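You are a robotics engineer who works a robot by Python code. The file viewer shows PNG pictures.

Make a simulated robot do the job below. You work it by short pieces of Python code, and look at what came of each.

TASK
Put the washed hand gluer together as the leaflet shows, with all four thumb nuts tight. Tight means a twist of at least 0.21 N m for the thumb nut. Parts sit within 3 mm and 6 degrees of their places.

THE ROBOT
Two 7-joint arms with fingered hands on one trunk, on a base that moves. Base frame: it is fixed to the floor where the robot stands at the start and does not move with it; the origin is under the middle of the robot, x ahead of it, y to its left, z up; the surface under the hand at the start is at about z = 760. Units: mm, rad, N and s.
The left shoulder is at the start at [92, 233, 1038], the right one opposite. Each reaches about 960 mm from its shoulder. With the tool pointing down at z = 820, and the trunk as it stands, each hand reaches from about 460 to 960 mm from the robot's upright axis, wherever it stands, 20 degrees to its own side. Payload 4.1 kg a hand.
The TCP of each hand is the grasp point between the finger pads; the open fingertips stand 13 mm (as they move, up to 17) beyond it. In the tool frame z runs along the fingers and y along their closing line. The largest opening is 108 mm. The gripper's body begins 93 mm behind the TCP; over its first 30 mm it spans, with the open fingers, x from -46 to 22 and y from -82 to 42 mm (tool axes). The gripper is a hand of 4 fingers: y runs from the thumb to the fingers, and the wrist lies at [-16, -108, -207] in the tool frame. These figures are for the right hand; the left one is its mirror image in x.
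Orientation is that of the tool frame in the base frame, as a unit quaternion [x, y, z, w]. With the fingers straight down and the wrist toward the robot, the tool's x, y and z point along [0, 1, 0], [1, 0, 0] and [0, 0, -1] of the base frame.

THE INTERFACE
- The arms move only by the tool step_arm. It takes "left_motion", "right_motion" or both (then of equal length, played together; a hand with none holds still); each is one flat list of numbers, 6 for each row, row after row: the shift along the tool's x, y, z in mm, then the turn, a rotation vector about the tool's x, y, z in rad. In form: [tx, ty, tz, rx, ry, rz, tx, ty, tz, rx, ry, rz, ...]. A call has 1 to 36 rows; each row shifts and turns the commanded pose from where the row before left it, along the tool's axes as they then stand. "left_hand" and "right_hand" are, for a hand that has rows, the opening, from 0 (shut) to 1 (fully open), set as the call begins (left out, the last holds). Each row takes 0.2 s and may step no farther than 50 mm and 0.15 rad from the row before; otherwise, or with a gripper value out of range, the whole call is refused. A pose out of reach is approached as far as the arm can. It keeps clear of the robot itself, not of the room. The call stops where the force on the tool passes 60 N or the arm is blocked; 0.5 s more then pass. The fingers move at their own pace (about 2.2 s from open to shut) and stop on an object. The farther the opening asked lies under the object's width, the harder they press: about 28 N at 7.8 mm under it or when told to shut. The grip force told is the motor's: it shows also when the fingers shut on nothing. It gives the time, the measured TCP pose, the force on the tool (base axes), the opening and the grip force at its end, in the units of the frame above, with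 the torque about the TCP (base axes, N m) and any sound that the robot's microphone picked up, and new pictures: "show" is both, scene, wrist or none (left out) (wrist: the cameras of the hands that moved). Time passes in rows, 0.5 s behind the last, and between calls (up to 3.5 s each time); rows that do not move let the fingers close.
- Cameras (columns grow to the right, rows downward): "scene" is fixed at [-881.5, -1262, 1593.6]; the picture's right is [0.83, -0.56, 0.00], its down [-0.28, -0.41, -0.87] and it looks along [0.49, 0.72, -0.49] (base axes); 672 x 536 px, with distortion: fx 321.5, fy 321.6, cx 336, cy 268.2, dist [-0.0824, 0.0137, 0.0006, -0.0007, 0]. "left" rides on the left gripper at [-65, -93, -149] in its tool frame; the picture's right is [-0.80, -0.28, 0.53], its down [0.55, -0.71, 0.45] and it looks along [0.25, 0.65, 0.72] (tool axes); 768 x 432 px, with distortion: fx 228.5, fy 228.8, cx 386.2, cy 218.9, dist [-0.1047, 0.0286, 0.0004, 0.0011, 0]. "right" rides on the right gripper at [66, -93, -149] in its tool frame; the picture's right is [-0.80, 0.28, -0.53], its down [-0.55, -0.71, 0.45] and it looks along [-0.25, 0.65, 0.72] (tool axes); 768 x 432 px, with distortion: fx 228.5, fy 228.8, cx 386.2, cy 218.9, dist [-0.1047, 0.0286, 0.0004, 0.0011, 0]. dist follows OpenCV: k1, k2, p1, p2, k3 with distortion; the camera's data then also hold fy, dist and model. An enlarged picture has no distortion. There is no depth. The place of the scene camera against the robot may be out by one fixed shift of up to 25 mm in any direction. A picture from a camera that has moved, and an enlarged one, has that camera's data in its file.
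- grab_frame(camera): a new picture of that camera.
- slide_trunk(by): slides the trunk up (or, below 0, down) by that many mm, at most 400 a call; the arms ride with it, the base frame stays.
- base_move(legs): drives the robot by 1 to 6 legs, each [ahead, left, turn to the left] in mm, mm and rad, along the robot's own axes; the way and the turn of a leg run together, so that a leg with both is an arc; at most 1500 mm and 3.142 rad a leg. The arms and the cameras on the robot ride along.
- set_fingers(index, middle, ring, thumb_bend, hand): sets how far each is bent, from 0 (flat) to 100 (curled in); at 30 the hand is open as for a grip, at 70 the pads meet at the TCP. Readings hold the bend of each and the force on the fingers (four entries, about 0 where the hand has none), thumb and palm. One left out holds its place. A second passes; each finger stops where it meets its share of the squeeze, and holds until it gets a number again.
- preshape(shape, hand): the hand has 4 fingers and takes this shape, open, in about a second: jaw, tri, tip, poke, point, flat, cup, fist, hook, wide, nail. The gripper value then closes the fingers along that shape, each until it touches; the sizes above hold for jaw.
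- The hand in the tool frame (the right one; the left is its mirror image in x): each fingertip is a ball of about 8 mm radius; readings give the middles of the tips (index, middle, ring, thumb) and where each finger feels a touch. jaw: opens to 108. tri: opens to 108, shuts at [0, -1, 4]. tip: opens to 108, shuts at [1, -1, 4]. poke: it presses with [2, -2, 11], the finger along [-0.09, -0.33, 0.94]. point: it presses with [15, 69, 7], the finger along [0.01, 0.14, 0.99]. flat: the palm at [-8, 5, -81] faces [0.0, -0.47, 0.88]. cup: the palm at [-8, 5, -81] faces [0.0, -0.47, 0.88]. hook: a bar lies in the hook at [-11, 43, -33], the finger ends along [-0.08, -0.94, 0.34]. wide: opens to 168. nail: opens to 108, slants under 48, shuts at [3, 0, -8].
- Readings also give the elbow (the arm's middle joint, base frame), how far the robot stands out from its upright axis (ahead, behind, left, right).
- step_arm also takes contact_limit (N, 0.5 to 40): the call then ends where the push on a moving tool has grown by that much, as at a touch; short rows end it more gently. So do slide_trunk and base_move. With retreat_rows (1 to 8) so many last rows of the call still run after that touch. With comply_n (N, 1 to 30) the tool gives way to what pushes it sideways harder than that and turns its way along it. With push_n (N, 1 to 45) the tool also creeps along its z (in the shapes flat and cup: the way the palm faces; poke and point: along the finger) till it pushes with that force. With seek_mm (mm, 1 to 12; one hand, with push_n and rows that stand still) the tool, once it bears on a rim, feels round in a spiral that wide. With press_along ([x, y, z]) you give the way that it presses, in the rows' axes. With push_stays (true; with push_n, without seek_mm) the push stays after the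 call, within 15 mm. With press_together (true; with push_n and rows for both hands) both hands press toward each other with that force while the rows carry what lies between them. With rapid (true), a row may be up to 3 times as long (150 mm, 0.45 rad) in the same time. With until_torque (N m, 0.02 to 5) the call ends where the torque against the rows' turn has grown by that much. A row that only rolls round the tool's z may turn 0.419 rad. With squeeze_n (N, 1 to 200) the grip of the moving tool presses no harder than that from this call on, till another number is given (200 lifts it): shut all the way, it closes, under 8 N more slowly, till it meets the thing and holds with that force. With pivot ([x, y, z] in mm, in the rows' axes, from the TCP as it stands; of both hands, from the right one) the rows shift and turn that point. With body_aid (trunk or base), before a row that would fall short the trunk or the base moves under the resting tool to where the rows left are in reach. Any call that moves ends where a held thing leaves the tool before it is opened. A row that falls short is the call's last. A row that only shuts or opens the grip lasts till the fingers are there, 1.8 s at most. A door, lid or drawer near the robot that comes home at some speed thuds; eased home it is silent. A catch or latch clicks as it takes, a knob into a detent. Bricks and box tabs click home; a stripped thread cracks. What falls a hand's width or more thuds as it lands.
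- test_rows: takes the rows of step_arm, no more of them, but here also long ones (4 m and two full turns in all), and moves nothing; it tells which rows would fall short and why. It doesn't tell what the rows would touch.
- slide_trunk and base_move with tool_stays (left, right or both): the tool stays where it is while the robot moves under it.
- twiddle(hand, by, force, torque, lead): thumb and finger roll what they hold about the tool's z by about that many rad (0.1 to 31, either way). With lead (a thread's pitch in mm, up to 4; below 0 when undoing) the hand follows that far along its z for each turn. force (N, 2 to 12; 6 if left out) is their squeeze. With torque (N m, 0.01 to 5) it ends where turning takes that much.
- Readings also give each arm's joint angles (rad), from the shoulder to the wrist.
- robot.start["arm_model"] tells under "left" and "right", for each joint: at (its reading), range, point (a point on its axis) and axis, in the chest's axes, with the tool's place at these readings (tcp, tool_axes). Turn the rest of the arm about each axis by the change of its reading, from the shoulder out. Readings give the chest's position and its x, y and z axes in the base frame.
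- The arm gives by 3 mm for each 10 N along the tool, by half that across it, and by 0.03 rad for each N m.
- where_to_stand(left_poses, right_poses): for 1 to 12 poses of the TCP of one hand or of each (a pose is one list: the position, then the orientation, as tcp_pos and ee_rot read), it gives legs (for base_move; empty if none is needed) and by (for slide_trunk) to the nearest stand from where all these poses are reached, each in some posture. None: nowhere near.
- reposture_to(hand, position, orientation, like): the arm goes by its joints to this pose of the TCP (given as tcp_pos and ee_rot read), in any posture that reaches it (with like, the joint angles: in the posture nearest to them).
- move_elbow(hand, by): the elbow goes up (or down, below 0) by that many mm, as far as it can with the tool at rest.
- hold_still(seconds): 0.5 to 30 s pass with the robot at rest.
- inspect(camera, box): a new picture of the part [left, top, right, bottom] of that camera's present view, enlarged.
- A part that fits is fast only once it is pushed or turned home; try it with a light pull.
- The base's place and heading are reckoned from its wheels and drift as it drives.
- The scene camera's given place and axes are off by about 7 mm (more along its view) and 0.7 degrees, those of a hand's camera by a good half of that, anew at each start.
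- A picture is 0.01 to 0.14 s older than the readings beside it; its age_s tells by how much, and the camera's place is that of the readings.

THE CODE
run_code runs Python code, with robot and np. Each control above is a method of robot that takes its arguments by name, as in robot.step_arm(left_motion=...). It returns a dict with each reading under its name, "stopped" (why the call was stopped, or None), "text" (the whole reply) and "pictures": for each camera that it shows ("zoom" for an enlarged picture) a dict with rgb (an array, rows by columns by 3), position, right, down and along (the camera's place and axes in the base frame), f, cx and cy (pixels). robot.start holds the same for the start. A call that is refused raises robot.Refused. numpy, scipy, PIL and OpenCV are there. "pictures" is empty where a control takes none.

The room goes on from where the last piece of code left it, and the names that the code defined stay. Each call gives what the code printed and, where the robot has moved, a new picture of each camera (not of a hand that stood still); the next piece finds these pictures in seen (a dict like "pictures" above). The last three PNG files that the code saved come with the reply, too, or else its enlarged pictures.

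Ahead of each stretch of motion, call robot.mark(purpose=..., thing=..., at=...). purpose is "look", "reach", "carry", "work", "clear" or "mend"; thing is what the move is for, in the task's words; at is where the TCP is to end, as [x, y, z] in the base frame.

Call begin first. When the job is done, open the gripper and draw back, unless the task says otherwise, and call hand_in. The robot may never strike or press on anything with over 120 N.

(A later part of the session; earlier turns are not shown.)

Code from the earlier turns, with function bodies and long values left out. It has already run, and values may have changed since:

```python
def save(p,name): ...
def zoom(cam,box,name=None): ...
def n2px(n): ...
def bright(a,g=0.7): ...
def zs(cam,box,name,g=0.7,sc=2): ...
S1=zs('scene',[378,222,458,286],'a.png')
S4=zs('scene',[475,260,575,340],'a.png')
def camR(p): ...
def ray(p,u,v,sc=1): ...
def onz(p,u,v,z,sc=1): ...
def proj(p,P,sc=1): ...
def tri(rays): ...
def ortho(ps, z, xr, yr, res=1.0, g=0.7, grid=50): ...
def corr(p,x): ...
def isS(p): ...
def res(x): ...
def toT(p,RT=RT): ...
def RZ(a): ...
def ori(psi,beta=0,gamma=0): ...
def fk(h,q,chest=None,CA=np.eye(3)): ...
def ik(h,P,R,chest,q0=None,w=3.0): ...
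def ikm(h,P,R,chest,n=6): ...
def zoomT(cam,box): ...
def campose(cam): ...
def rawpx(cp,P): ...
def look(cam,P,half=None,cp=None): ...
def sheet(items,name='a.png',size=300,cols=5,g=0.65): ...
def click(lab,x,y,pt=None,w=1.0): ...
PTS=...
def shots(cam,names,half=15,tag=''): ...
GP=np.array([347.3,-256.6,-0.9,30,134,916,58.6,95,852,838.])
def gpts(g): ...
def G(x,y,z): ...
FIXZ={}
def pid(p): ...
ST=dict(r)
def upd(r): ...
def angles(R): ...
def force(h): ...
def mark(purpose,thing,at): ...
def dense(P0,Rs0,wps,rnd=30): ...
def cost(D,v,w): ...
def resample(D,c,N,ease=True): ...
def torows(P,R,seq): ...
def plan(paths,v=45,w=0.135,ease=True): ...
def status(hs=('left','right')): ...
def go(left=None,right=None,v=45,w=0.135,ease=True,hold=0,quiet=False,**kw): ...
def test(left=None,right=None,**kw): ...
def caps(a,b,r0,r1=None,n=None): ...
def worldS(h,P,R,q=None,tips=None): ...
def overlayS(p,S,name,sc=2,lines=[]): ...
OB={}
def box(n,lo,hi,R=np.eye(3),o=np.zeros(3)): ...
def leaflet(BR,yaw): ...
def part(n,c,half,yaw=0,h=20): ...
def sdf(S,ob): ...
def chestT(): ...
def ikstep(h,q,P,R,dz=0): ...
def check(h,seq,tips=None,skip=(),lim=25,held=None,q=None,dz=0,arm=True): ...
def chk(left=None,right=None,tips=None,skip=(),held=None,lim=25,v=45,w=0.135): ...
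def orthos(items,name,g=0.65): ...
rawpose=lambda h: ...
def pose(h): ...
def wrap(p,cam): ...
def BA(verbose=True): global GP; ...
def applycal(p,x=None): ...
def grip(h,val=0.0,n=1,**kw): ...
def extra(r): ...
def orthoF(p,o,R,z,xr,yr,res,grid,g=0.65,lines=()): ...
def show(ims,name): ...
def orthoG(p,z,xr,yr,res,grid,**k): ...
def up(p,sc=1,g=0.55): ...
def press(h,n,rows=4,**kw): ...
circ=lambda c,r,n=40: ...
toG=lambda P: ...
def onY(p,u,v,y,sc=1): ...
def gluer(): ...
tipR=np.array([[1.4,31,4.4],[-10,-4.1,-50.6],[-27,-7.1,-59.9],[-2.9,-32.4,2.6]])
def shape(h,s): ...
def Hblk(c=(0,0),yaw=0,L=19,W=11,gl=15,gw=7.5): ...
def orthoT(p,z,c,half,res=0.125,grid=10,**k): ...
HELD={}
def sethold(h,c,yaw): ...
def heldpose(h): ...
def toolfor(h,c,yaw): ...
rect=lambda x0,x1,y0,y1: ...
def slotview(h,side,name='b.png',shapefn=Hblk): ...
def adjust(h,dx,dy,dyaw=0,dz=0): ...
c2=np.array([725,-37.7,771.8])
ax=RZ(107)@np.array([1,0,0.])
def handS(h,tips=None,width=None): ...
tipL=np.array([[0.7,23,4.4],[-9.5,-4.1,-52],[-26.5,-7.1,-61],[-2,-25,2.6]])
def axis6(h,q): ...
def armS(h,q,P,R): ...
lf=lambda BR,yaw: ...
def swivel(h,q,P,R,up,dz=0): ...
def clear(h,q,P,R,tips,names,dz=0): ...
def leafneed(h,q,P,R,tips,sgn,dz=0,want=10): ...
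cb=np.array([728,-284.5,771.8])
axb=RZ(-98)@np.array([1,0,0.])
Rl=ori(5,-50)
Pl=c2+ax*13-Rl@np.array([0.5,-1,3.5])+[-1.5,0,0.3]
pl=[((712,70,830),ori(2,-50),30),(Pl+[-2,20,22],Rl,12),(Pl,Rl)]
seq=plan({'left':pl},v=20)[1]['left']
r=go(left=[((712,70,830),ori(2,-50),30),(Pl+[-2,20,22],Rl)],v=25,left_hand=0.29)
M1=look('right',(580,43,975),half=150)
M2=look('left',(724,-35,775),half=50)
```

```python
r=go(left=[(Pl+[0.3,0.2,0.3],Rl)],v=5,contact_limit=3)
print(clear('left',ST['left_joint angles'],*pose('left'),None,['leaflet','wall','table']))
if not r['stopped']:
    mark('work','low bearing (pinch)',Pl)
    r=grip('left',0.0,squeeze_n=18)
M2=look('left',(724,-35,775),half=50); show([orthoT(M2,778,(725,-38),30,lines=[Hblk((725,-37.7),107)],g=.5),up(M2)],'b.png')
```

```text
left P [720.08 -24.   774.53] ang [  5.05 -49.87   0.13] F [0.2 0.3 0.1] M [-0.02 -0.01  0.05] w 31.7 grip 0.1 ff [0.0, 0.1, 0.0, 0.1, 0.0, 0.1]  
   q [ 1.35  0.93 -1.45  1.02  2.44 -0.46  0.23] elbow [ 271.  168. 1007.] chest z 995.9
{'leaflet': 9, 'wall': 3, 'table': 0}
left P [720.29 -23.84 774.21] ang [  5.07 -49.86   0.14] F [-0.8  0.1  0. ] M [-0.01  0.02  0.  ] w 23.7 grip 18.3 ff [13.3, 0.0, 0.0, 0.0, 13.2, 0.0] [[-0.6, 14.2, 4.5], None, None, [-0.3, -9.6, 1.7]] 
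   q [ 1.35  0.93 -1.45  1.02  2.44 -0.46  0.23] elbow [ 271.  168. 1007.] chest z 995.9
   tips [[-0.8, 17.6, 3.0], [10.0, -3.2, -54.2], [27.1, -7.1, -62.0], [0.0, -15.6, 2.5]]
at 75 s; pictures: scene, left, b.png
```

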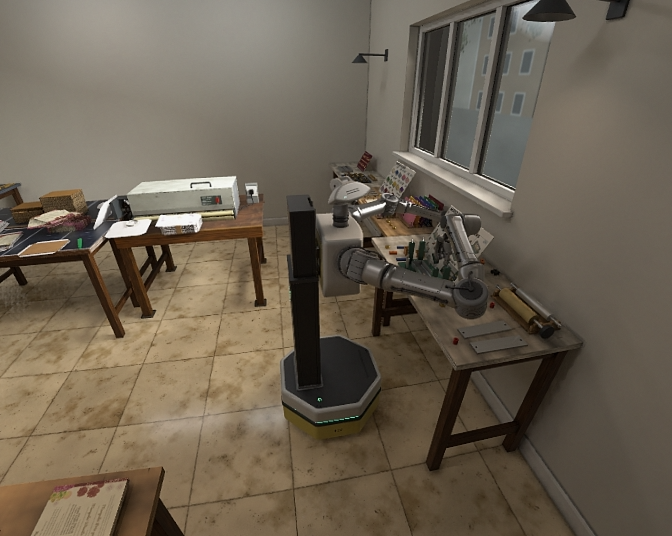

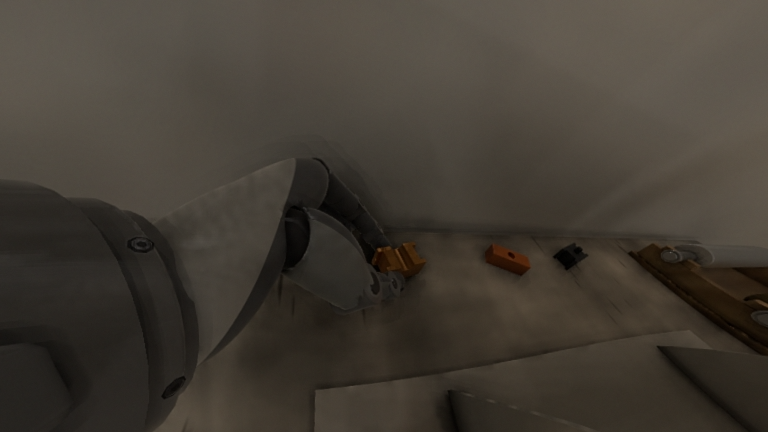

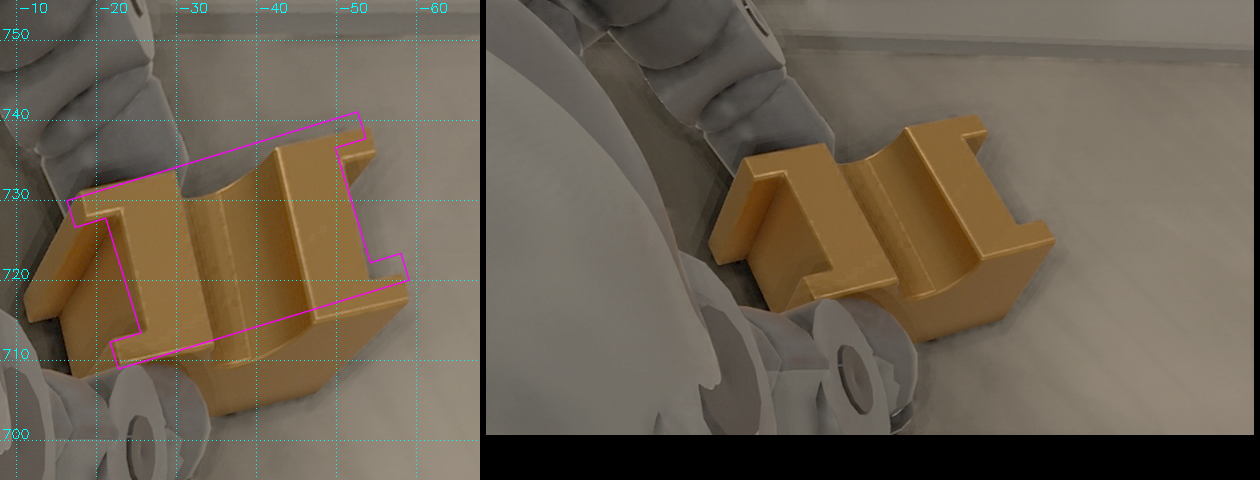

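```python
sethold('left',(724.4,-38.3,778),102); del OB['low2']
P,R=pose('left')
part('br1',(372,85),(45,12),0,7); part('br2',(322,-60),(45,12),0,7)
pl=[(P+[-3,22,24],R,12),((690,110,825),R,40),((580,165,830),R,40),((465,165,810),R,15),((465,165,779),R)]
chk(left=pl,held=[tuple(HELD['left'][0]+R.T@np.array([0,dy,-9]))+(12,) for dy in(-10,10)],lim=25)
```

```text
held at [-12.41   2.84   8.84]
left rows 11 ik err 0.4 end q [ 0.74  1.65 -0.99  1.71  2.6  -0.48 -0.02] 
   near: {'leaflet': (18.2, 0, (-72, -137, -184)), 'table': (1.8, 10, (-12, 2, 22)), 'wall': (5.5, 0, (-4, 36, -37)), 'boards': (-21.3, 5, (38, -106, -209))}
  test: every row is in reach | left fingertips at the last pose, as now bent (base frame): [[508.0, -33.0, 778.0], [502.0, 22.0, 806.0], [504.0, 39.0, 798.0], [477.0, -22.0, 778.0]]
at 75 s; pictures: scene
```

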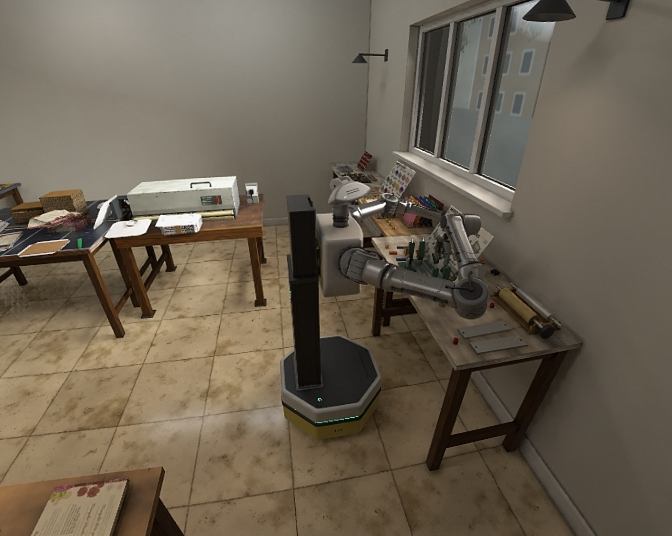

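```python
pl=[(P+[-3,22,24],R,12),((690,95,825),R,40),((560,105,830),R,40),((462,140,812),R,15),((462,140,779),R)]
rows,seqs=plan({'left':pl},v=36); check('left',seqs['left'],held=[tuple(HELD['left'][0]+R.T@np.array([0,dy,-9]))+(12,) for dy in(-10,10)],lim=30)
```

```text
left rows 13 ik err 0.3 end q [ 0.81  1.66 -1.07  1.79  2.56 -0.4   0.05] 
   near: {'leaflet': (16.1, 0, (-72, -137, -184)), 'table': (1.8, 12, (-12, 2, 22)), 'wall': (5.2, 0, (-4, 36, -37)), 'boards': (23.6, 6, (37, -103, -211))}
at 75 s; pictures: none, as the robot has not moved
```

```python
mark('carry','low bearing (to the open, for the jaw grip)',(462,140,774.5))
r=go(left=pl,v=36)
P2,R2=pose('left')
r=go(left=[(P2+[0,0,-9],R2)],v=3,ease=False,contact_limit=2.5)
c,Rb=heldpose('left'); print(c,Rb[:,2])
M2=look('left',c,half=50); show([orthoT(M2,778,c,30,lines=[Hblk(c,102)],g=.5),up(M2)],'b.png')
```

```text
left P [460.17 139.05 778.24] ang [  5.05 -49.9    0.14] F [-0.12 -1.02 -1.7 ] M [0.02 0.03 0.  ] w 21.6 grip 17.7 ff [15.3, 0.0, 0.0, 0.1, 15.2, 0.0] [[0.7, 14.0, 4.2], None, None, [-0.3, -10.4, 2.0]] 
   q [ 0.8   1.66 -1.08  1.79  2.6  -0.39 -0.01] elbow [  30.  327. 1061.] chest z 1005.3
STOPPED stopped in row 3 (left hand): the force on the tool changed by as much as was asked; the commanded pose now lies on the row's line, as far along as the tool got
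  >> stopped in row 3 (left hand): the force on the tool changed by as much as was asked; the commanded pose now lies on the row's line, as far along as the tool got
left P [460.9  141.43 774.03] ang [  4.92 -50.01   0.01] F [-0.46 -0.19  1.5 ] M [-0.02 -0.03 -0.03] w 21.7 grip 17.7 ff [15.9, 0.0, 0.0, 0.0, 15.7, 0.0] [[-1.5, 13.5, 4.4], None, None, [-0.2, -10.2, 2.1]] 
   q [ 0.73  1.64 -1.01  1.78  2.56 -0.39  0.02] elbow [  31.  332. 1050.] chest z 1005.5
[464.99 126.98 777.85] [-0.  0.  1.]
at 80 s; pictures: scene, left, b.png
```

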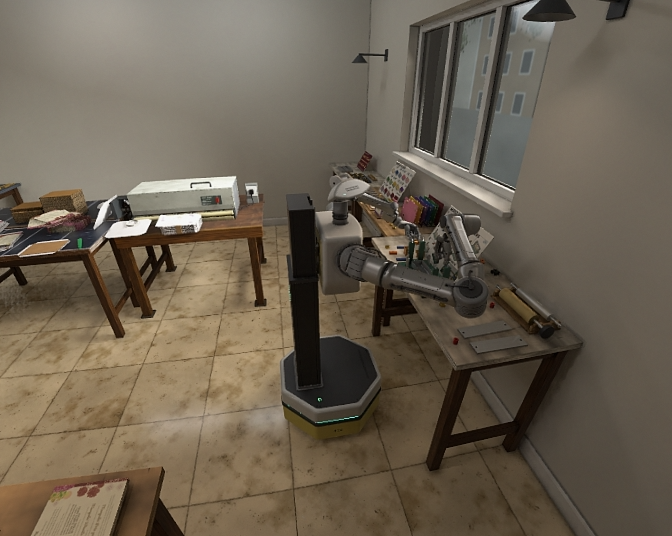

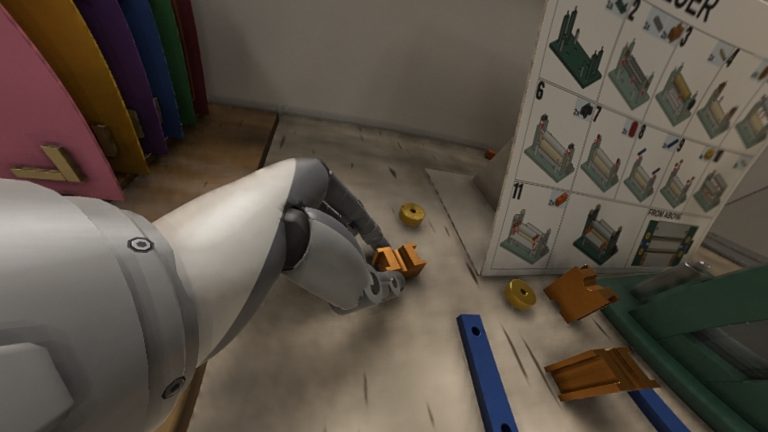

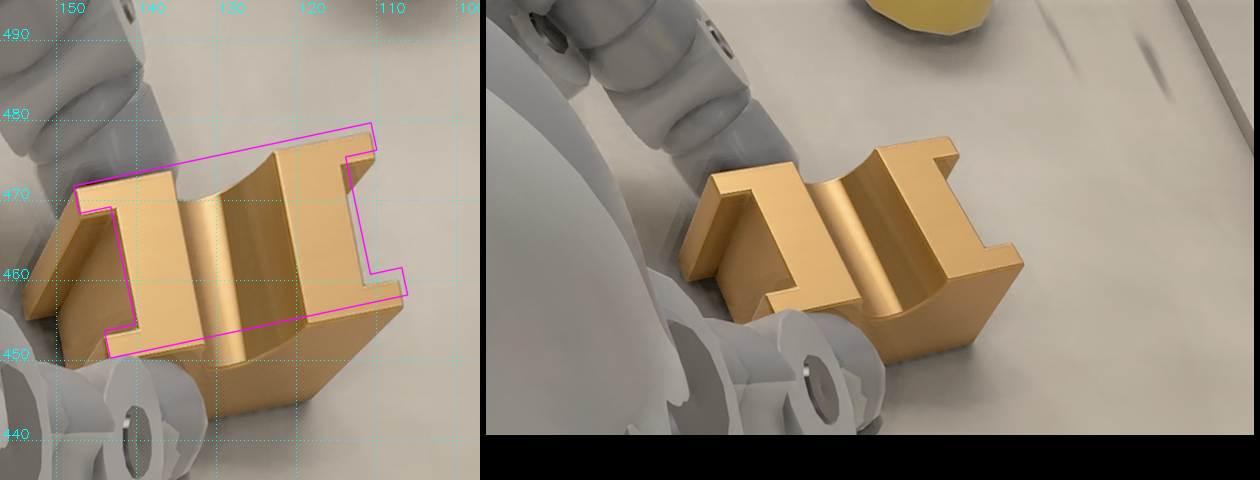

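```python
PTS.update({'nut3':np.array([535,98,772.]),'b1b':np.array([400,83,767.]),'b1f':np.array([341,89,767.]),'nut1':np.array([275,100,772.]),'gd1':np.array([285,25,775.]),'b2f':np.array([288,-50,767.]),'b2b':np.array([347,-58,767.])})
it=shots('left',['nut3','nut2','b1b','b1f','pBL','sBL','sFL'],half=16,tag='6')
s1w=wrap(S1,'scene'); it+=[(n+':s',s1w,PTS[n],20) for n in('nut1','gd1','b1f','b2f','nut3')]
sheet(it,'a.png',size=240,cols=6)
N1=zoomT('left',[440,240,700,432])
mark('reach','low bearing (jaw grip)',(466,120,774.5))
r=grip('left',0.33); HELD.pop('left')
P,R=pose('left')
pl=[(P+[0,14,20],R,10),((467,120.5,815),ori(10.4))]
rows,seqs=plan({'left':pl},v=30); check('left',seqs['left'],lim=20)
r=go(left=pl,v=30)
shape('left','jaw')
J1=look('left',(464,127,778),half=45)
show([orthoT(J1,778,(464,127),30,lines=[Hblk((464.2,127.1),100.4)])],'b.png')
```

```text
left P [460.86 141.48 773.67] ang [  4.99 -49.94   0.04] F [-0.08  0.72  0.  ] M [-0.01 -0.01  0.02] w 38.8 grip 0.1 ff [0.0, 0.0, 0.0, 0.1, 0.0, 0.0]  
   q [ 0.73  1.64 -1.01  1.78  2.56 -0.39  0.02] elbow [  31.  332. 1050.] chest z 1005.5
   tips [[0.1, 25.8, 3.2], [9.1, -3.5, -51.3], [26.3, -7.7, -61.7], [2.3, -26.0, 3.2]]
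left rows 9 ik err 0.5 end q [ 1.32  1.58 -1.52  2.18  0.92 -0.99  1.37] 
   near: {'table': (7.8, 0, (29, 23, -26))}
left P [466.63 119.84 815.62] ang [10.5  -0.01  0.09] F [-0.75  0.23  0.1 ] M [0.03 0.   0.  ] w 38.8 grip 0.1 ff [0.0, 0.1, 0.0, 0.1, 0.0, 0.0]  
   q [ 1.2   1.58 -1.39  2.19  0.91 -1.02  1.35] elbow [  79.  313. 1086.] chest z 1011.9
at 85 s; pictures: scene, left, a.png, b.png
```

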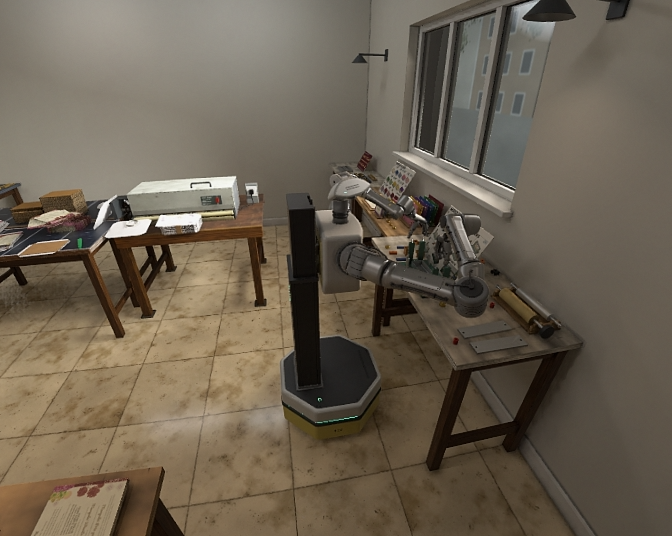

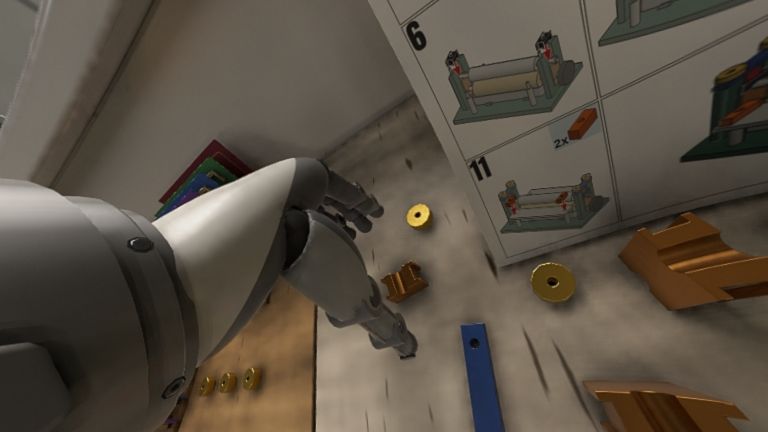

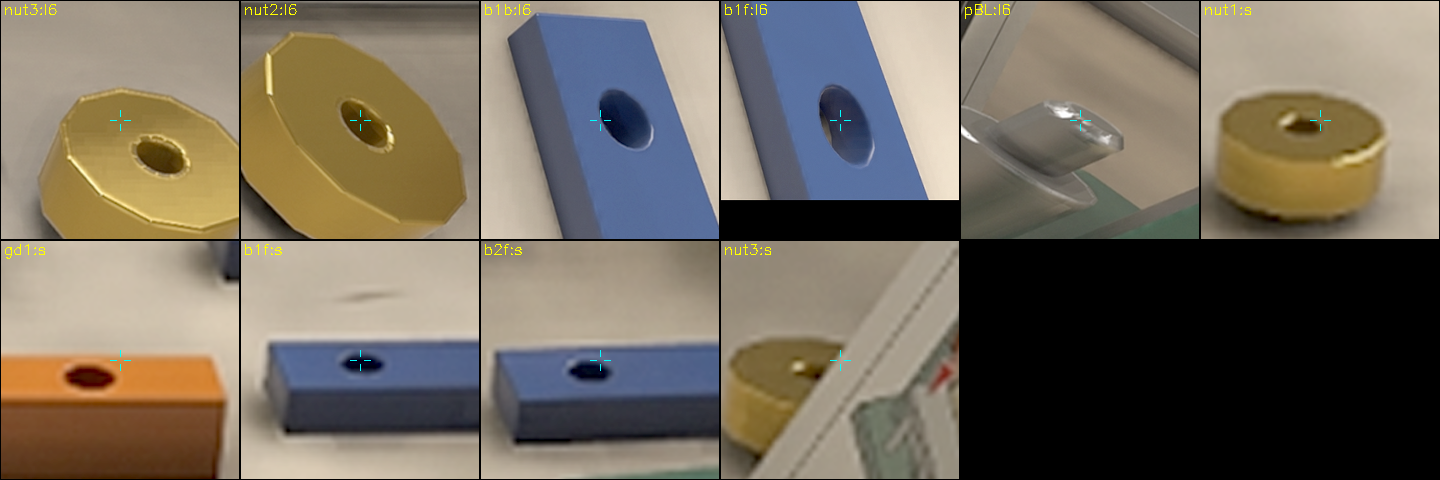

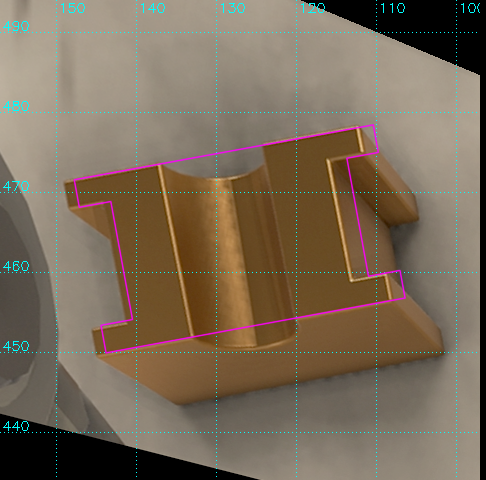

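```python
for l,x,y in [('nut3:l6',161,156),('nut2:l6',365,123),('b1b:l6',627,119),('b1f:l6',847,125),('pBL:l6',1087,120),('nut1:s',1301,125),('gd1:s',90,377),('b1f:s',362,363),('b2f:s',590,371),('nut3:s',811,369)]: click(l,x,y)
PTS['nut3']=np.array([531,97,772.])
it=shots('left',['nut3','nut2','b1b'],half=14,tag='7'); sheet(it,'a.png',size=240,cols=3)
N2=zoomT('left',[560,180,768,432])
Rl=ori(10.4)
r=go(left=[((466.8,120.7,774.5),Rl)],v=9,left_hand=0.33)
mark('work','low bearing (grip)',(466.8,120.7,774.5))
r=grip('left',0.0,squeeze_n=15)
J2=look('left',(464,127,778),half=45)
show([orthoT(J2,778,(464,127),30,lines=[Hblk((463.8,128.7),100.4)]),up(J2)],'b.png')
```

```text
left P [466.94 120.26 773.44] ang [10.45  0.    0.08] F [ 0.7  0.4 -0.5] M [-0.01  0.02  0.01] w 35.2 grip 0.1 ff [0.0, 0.0, 0.0, 0.0, 0.0, 0.0]  
   q [ 1.11  1.55 -1.4   2.17  0.79 -0.97  1.41] elbow [  86.  313. 1068.] chest z 1011.9
left P [466.67 120.32 773.63] ang [10.46 -0.    0.09] F [-0.11 -0.26  0.8 ] M [-0.02 -0.01  0.  ] w 17.2 grip 15.0 ff [7.1, 1.7, 1.9, 0.0, 11.3, 0.0] [[-9.1, 9.0, 4.4], [7.5, 8.9, 3.8], [25.4, 8.0, -0.2], [1.3, -13.5, 3.2]] 
   q [ 1.11  1.55 -1.4   2.17  0.79 -0.97  1.41] elbow [  86.  313. 1068.] chest z 1011.9
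   tips [[-8.8, 14.3, 4.6], [10.2, 14.9, 3.5], [27.2, 13.3, 0.4], [0.9, -19.8, 3.1]]
at 88 s; pictures: scene, left, a.png, b.png
```

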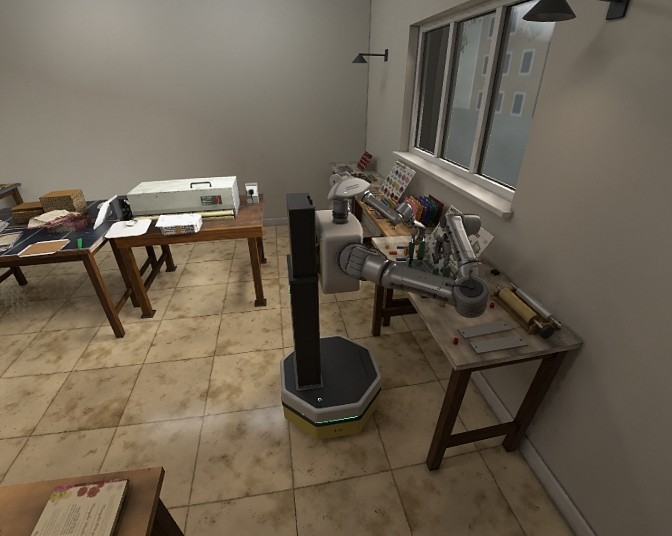

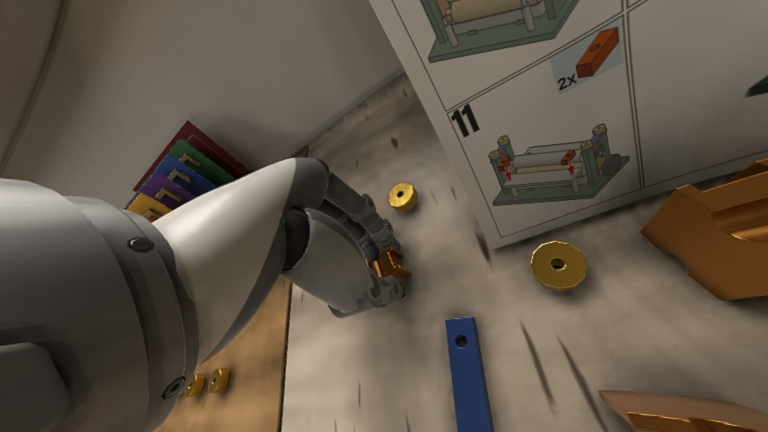

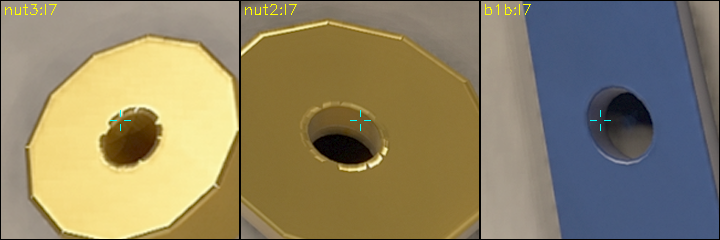

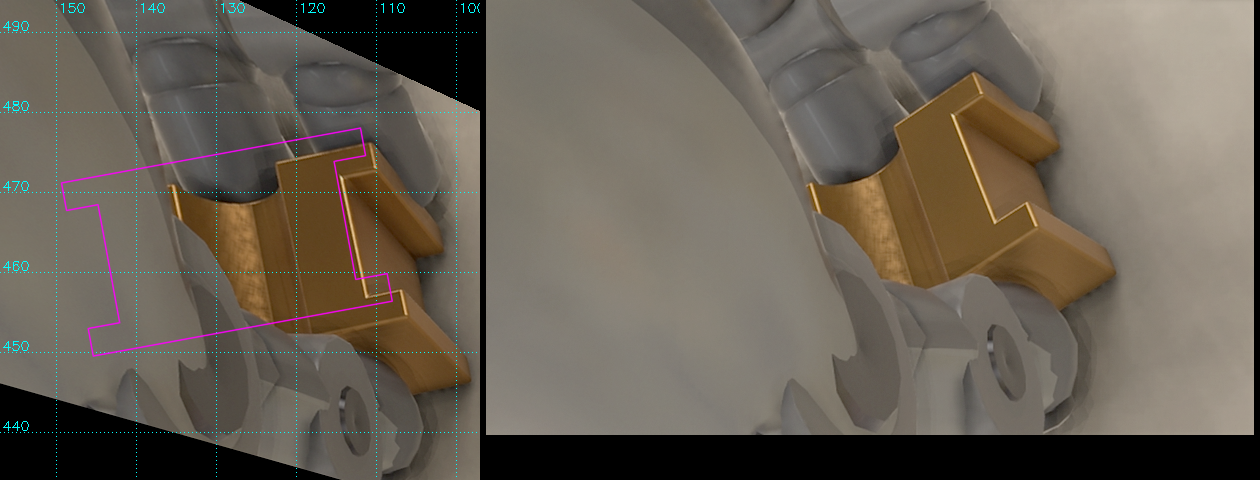

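```python
sethold('left',(461.7,127.05,778),101.0)
for l,x,y in [('nut3:l7',131,139),('nut2:l7',345,136),('b1b:l7',620,124)]: click(l,x,y)
FIXZ['nut4']=(772,0.7)
BA(2)
Pt,Rt=toolfor('left',G(0,135,920),GP[2]); print(Pt,angles(Rt))
P,R=pose('left')
pl=[(P+[-10,0,80],R,40),((400,30,950),ori(-50),50),(Pt+[0,0,34],Rt,18),(Pt,Rt)]
pr=[((400,-470,955),ori(70),60),((580,-585,930),ori(10),50),((612,-585,885),ori(0))]
rows,seqs=plan({'left':pl,'right':pr},v=36)
check('left',seqs['left'],held=[(7+dx,-2.5,5,12) for dx in(-10,10)],lim=25); check('right',seqs['right'],lim=25)
```

```text
held at [ 7.52 -3.68 -4.37]
left [ 0.72  0.56 -1.63] [-0.2   0.3   0.11] sd [0.85 0.84 0.83]
right [ 0.55 -0.22  0.72] [ 0.34 -0.17 -0.09] sd [0.6  0.56 0.71]
GP [ 344.63 -257.23   -0.21   29.97  135.16  918.1    58.96   96.29  851.28  839.58] 
 sd [0.49 0.45 0.09 0.09 0.27 0.69 0.14 0.19 0.68 0.71]
rms 0.13 [('bk1', 's', 0.8)]
{'b1b': (399.6, 79.6, 767.5), 'b1f': (340.3, 88.7, 767.5), 'b2f': (284.6, -52.8, 767.5), 'bk1': (497.9, -452.3, 785.0), 'bk2': (725.3, -282.3, 784.9), 'gd1': (277.7, 21.0, 775.3), 'gd2': (724.6, -167.4, 775.3), 'nut1': (270.7, 99.3, 772.6), 'nut2': (424.8, 11.8, 772.6), 'nut3': (528.0, 95.1, 772.6), 'nut4': (325.9, -483.8, 772.6), 'red1': (539.2, -534.5, 778.5), 'red2': (266.3, -709.3, 778.5), 't1b': (515.7, -661.7, 766.4), 't1f': (323.3, -669.0, 766.3), 't2b': (520.6, -754.3, 766.3), 't2f': (328.2, -752.5, 766.3)}
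[ 337.55 -125.8   915.63] [-90.74  -0.     0.09]
left rows 18 ik err 0.3 end q [ 1.44  1.36 -1.07  2.27  2.1  -1.02 -0.39] 
   near: {'table': (9.0, 0, (17, -2, 5)), 'studFL': (4.5, 17, (-3, -2, 5)), 'studBL': (5.5, 17, (17, -3, 5)), 'postFL': (2.5, 17, (-3, -2, 5)), 'postBL': (2.9, 17, (17, -3, 5))}
right rows 18 ik err 0.5 end q [ 1.21  1.1  -0.98  1.7   1.08 -1.26  0.88] 
   near: {'studFR': (21.1, 0, (9, 25, 5)), 'studBR': (12.0, 1, (-10, 25, 6))}
at 88 s; pictures: none, as the robot has not moved
```

```python
mark('carry','low bearing (left)',Pt-[0,0,77])
r=go(left=pl,right=pr,v=36,right_hand=0.7)
it=shots('left',['sFL','sFR','sBR','pFL','pFR'],half=12,tag='8')+shots('left',['nut1','gd1','b1f','b1b','b2f','b2b','nut2'],half=14,tag='8'); sheet(it,'a.png',size=220,cols=7)
ZP=898
def slotview(h,side,name='b.png',shapefn=Hblk):
    c,Rb=heldpose(h); cg=toG(c); yw=np.degrees(np.arctan2(Rb[1,0],Rb[0,0]))-GP[2]; print('held in G',cg,'yaw',round(yw,2),'tilt',np.degrees(Rb[:2,2]))
    p=look(h,G(-8,side*135,905),half=55); y=side*135
    ims=[orthoG(p,cg[2],(-35,25),(y-22,y+22),0.1,10,g=.55,lines=[shapefn(cg,yw)]),
         orthoG(p,ZP,(-48,12),(y-22,y+22),0.1,10,g=.55,lines=[rect(s*17,s*41,y-4.7,y+4.7) for s in(1,-1)]+[circ((s*30,y),3) for s in(1,-1)]),up(p)]
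    show(ims,name); return p
K1=slotview('left',1)
```

```text
left P [ 337.96 -125.73  915.74] ang [-90.74  -0.1    0.31] F [-0.13  0.05 -1.6 ] M [ 0.   -0.01  0.  ] w 15.3 grip 15.0 ff [9.0, 2.9, 2.8, 0.0, 14.4, 0.0] [[-10.7, 9.5, 4.9], [9.6, 8.1, 3.7], [26.0, 7.6, 0.0], [1.0, -14.1, 3.6]] 
   q [ 1.49  1.38 -1.14  2.29  2.12 -0.98 -0.41] elbow [ 157.  265. 1126.] chest z 1015.2
right P [ 612.06 -585.55  885.69] ang [ 0.17  0.25 -0.11] F [-0.6  0.4  0.2] M [0.02 0.02 0.02] w 76.5 grip 0.1 ff [0.1, 0.0, 0.0, 0.0, 0.0, 0.0]  
   q [ 1.18  1.09 -0.94  1.72  1.06 -1.28  0.88] elbow [ 217. -785. 1014.] chest z 1015.2
held in G [  0.41 135.06 920.12] yaw -0.0 tilt [ 0.1  -0.22]
at 92 s; pictures: scene, right, left, a.png, b.png
```

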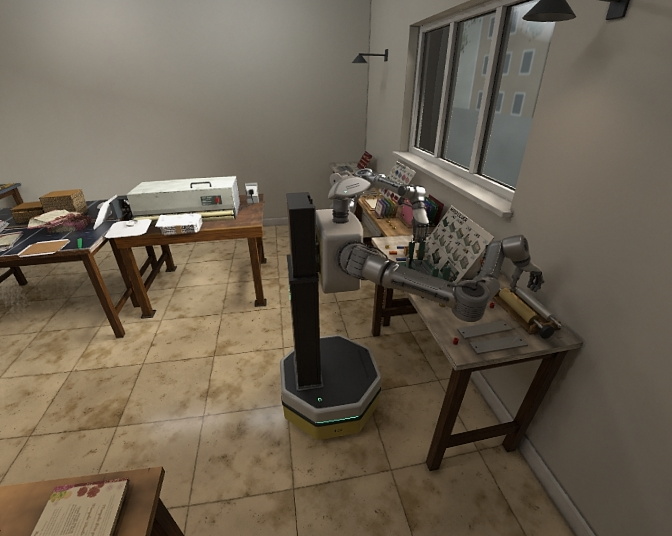

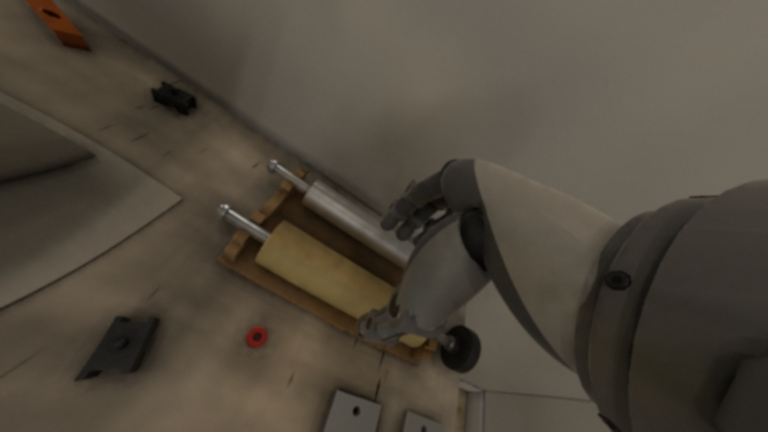

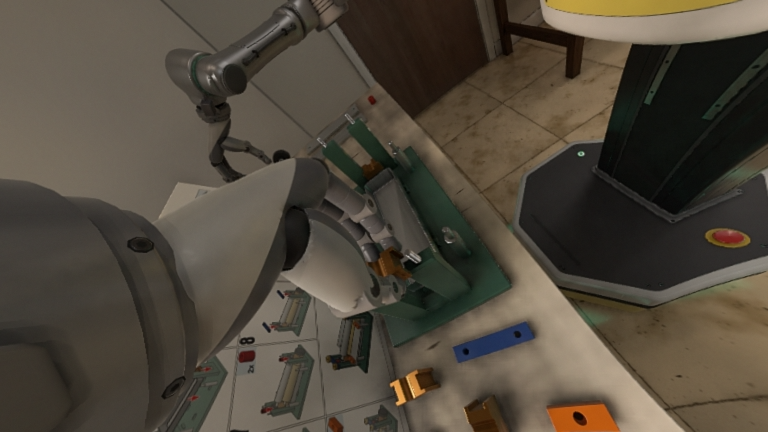

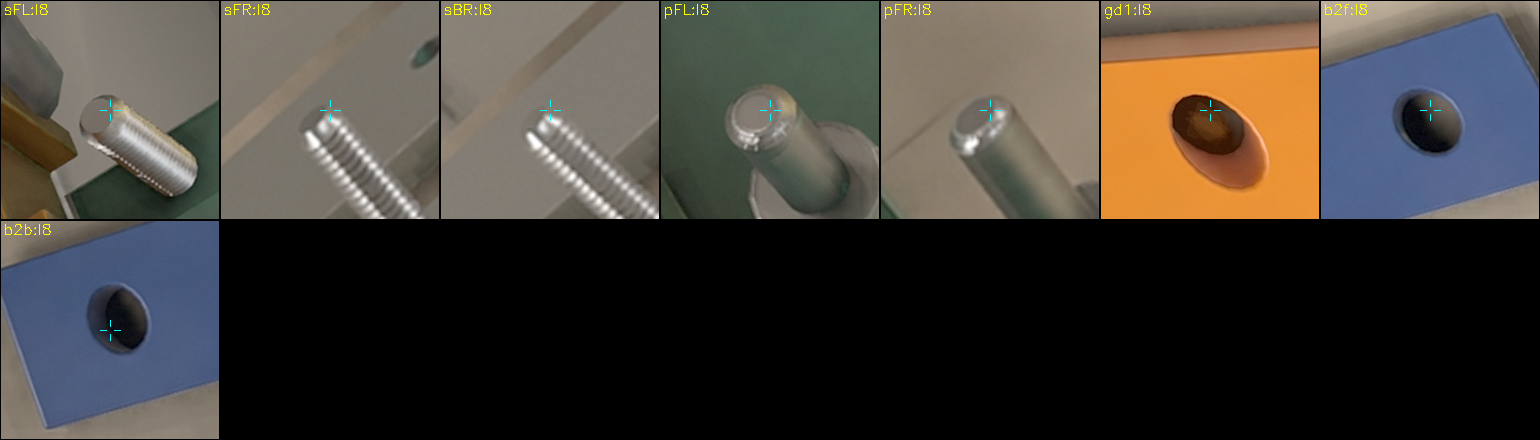

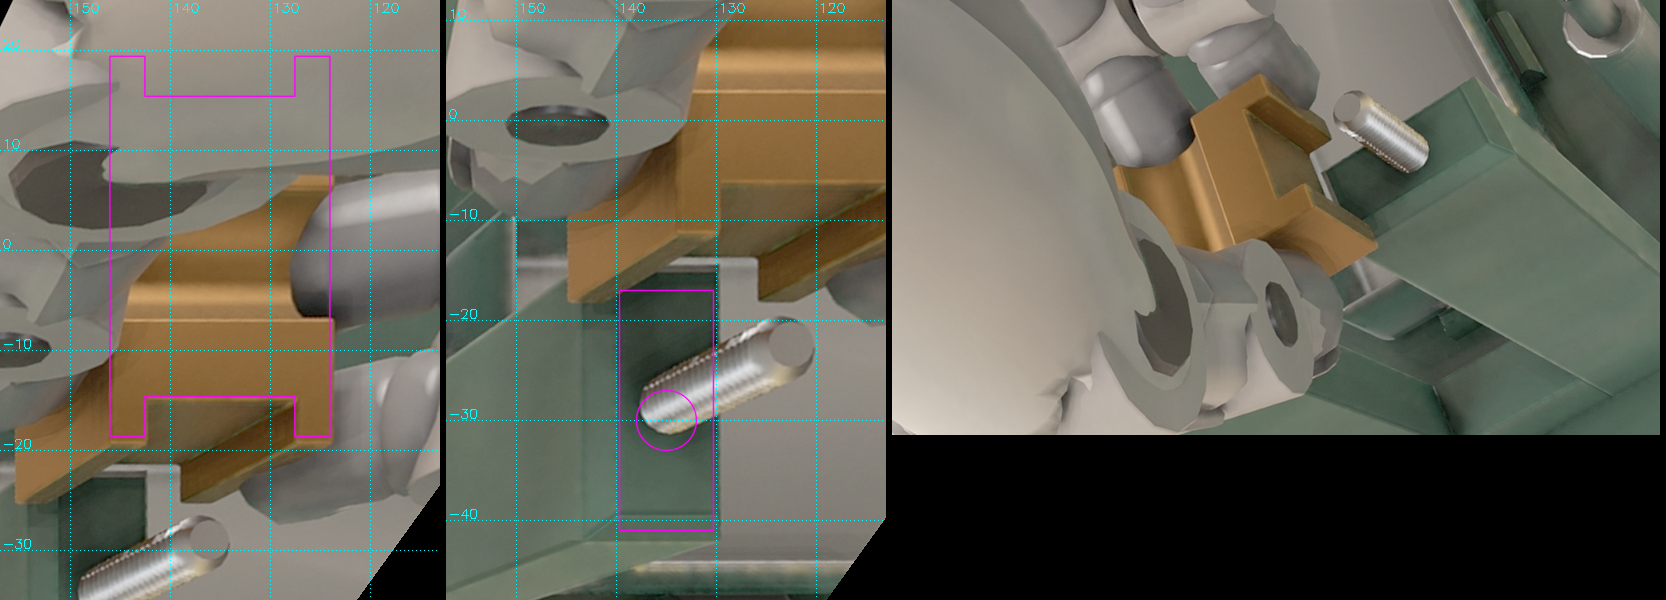

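```python
for l,x,y in [('sFL:l8',96,116),('sFR:l8',318,123),('sBR:l8',540,125),('pFL:l8',754,115),('pFR:l8',975,121),('gd1:l8',1220,142),('b2f:l8',1428,123),('b2b:l8',118,318)]: click(l,x,y)
N3=zoomT('left',[380,340,540,432]); N4=zoomT('left',[440,300,640,432])
Pa,Ra=adjust('left',1.6,-0.3,-0.2)
r=go(left=[(Pa+[0,0,-3],Ra,1),(np.r_[Pa[:2],839],Ra)],v=4.5,contact_limit=5)
if not r['stopped']:
    mark('clear','low bearing',pose('left')[0]+[0,0,110])
    r=grip('left',0.33); HELD.pop('left')
K3=look('left',G(0,135,805),half=60)
show([orthoG(K3,811,(-35,35),(110,160),0.125,10,g=.5,lines=[Hblk((0,135),0)]),up(K3,1.3,.5)],'a.png')
```

```text
left P [ 339.57 -125.71  838.75] ang [-91.26   0.16   0.18] F [-0.81  0.64 -1.5 ] M [-0.01 -0.02 -0.01] w 14.7 grip 15.1 ff [9.5, 2.8, 2.2, 0.0, 14.9, 0.1] [[-8.5, 7.9, 4.9], [10.0, 7.6, 3.8], [26.2, 7.6, 0.0], [0.5, -14.9, 2.7]] 
   q [ 1.35  1.34 -1.22  2.33  1.93 -0.87 -0.41] elbow [ 166.  266. 1092.] chest z 1015.2
left P [ 339.91 -125.64  839.28] ang [-91.26   0.23   0.19] F [-0.09 -0.58  0.3 ] M [0.   0.   0.01] w 33.6 grip 0.0 ff [0.1, 0.0, 0.1, 0.0, 0.0, 0.0]  
   q [ 1.35  1.34 -1.22  2.33  1.93 -0.87 -0.41] elbow [ 166.  266. 1092.] chest z 1015.2
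   tips [[-7.5, 24.7, 4.7], [9.5, 26.6, 5.7], [27.1, 25.6, 0.3], [2.0, -26.9, 3.1]]
at 98 s; pictures: scene, left, a.png
```

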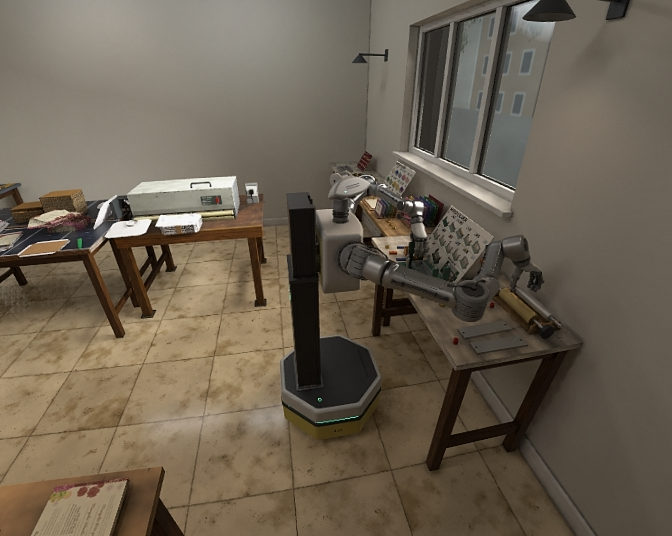

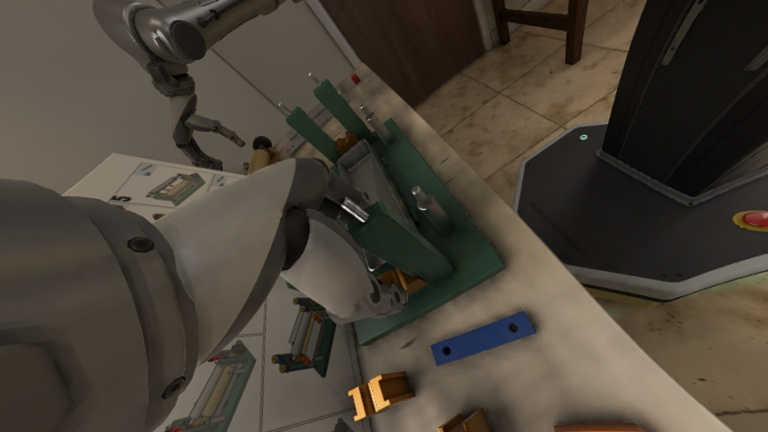

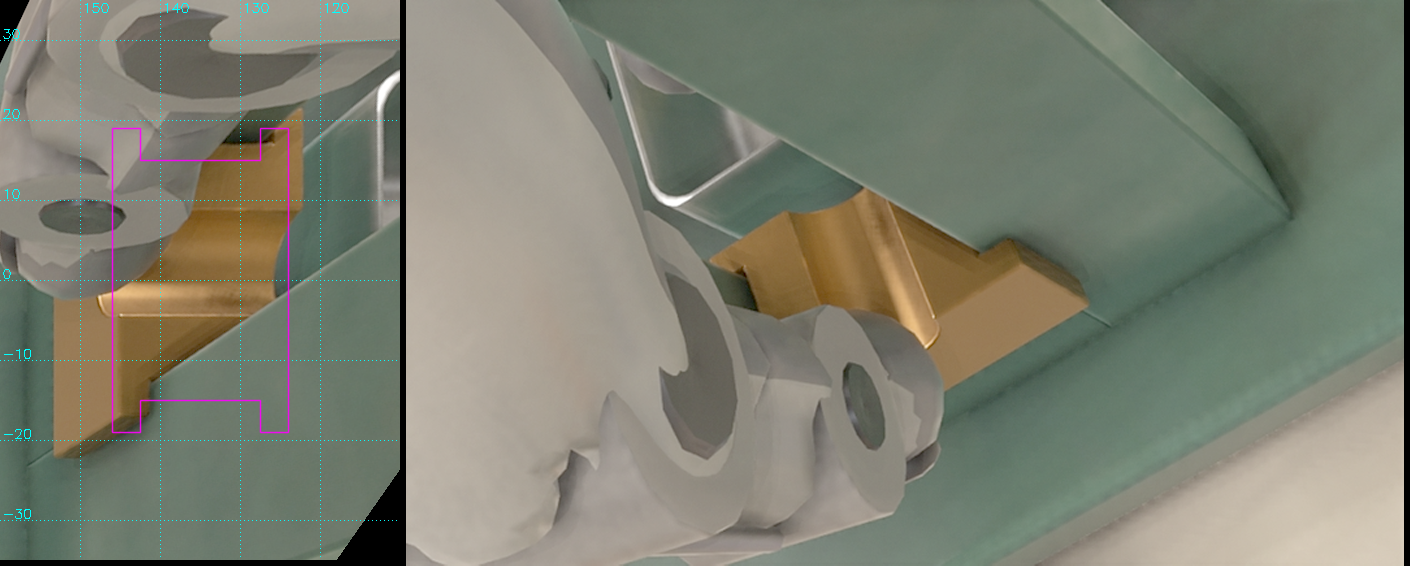

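```python
BA()
Q1=zoomT('right',[200,140,340,290]); Q2=zoomT('right',[380,290,500,385]); Q3=zoomT('right',[200,140,500,385])
show([orthoT(Q3,800.5,(665,-605),(90,190),0.25,20,g=.55)],'a.png')
show([orthoT(wrap(S4,'scene'),800.5,(665,-605),(90,190),0.25,20,g=.55)],'b.png')
show([orthoT(N3,803,(405,-42),30,0.125,10,g=.6),orthoT(N4,803,(352,0),30,0.125,10,g=.6),orthoT(N1,803,(405,-42),30,0.125,10,g=.6),orthoT(N1,803,(352,0),30,0.125,10,g=.6)],'c.png')
```

```text
left [ 1.44  0.41 -1.65] [-0.09  0.25  0.19] sd [0.6  0.6  0.71]
right [ 0.77 -0.38  0.76] [ 0.32 -0.15 -0.05] sd [0.59 0.53 0.71]
GP [ 344.94 -257.52   -0.26   29.93  135.08  918.42   58.87   96.18  851.77  839.92] 
 sd [0.34 0.34 0.06 0.08 0.22 0.7  0.12 0.16 0.69 0.73]
rms 0.15 [('bk1', 's', 0.9)]
at 98 s; pictures: a.png, b.png, c.png
```

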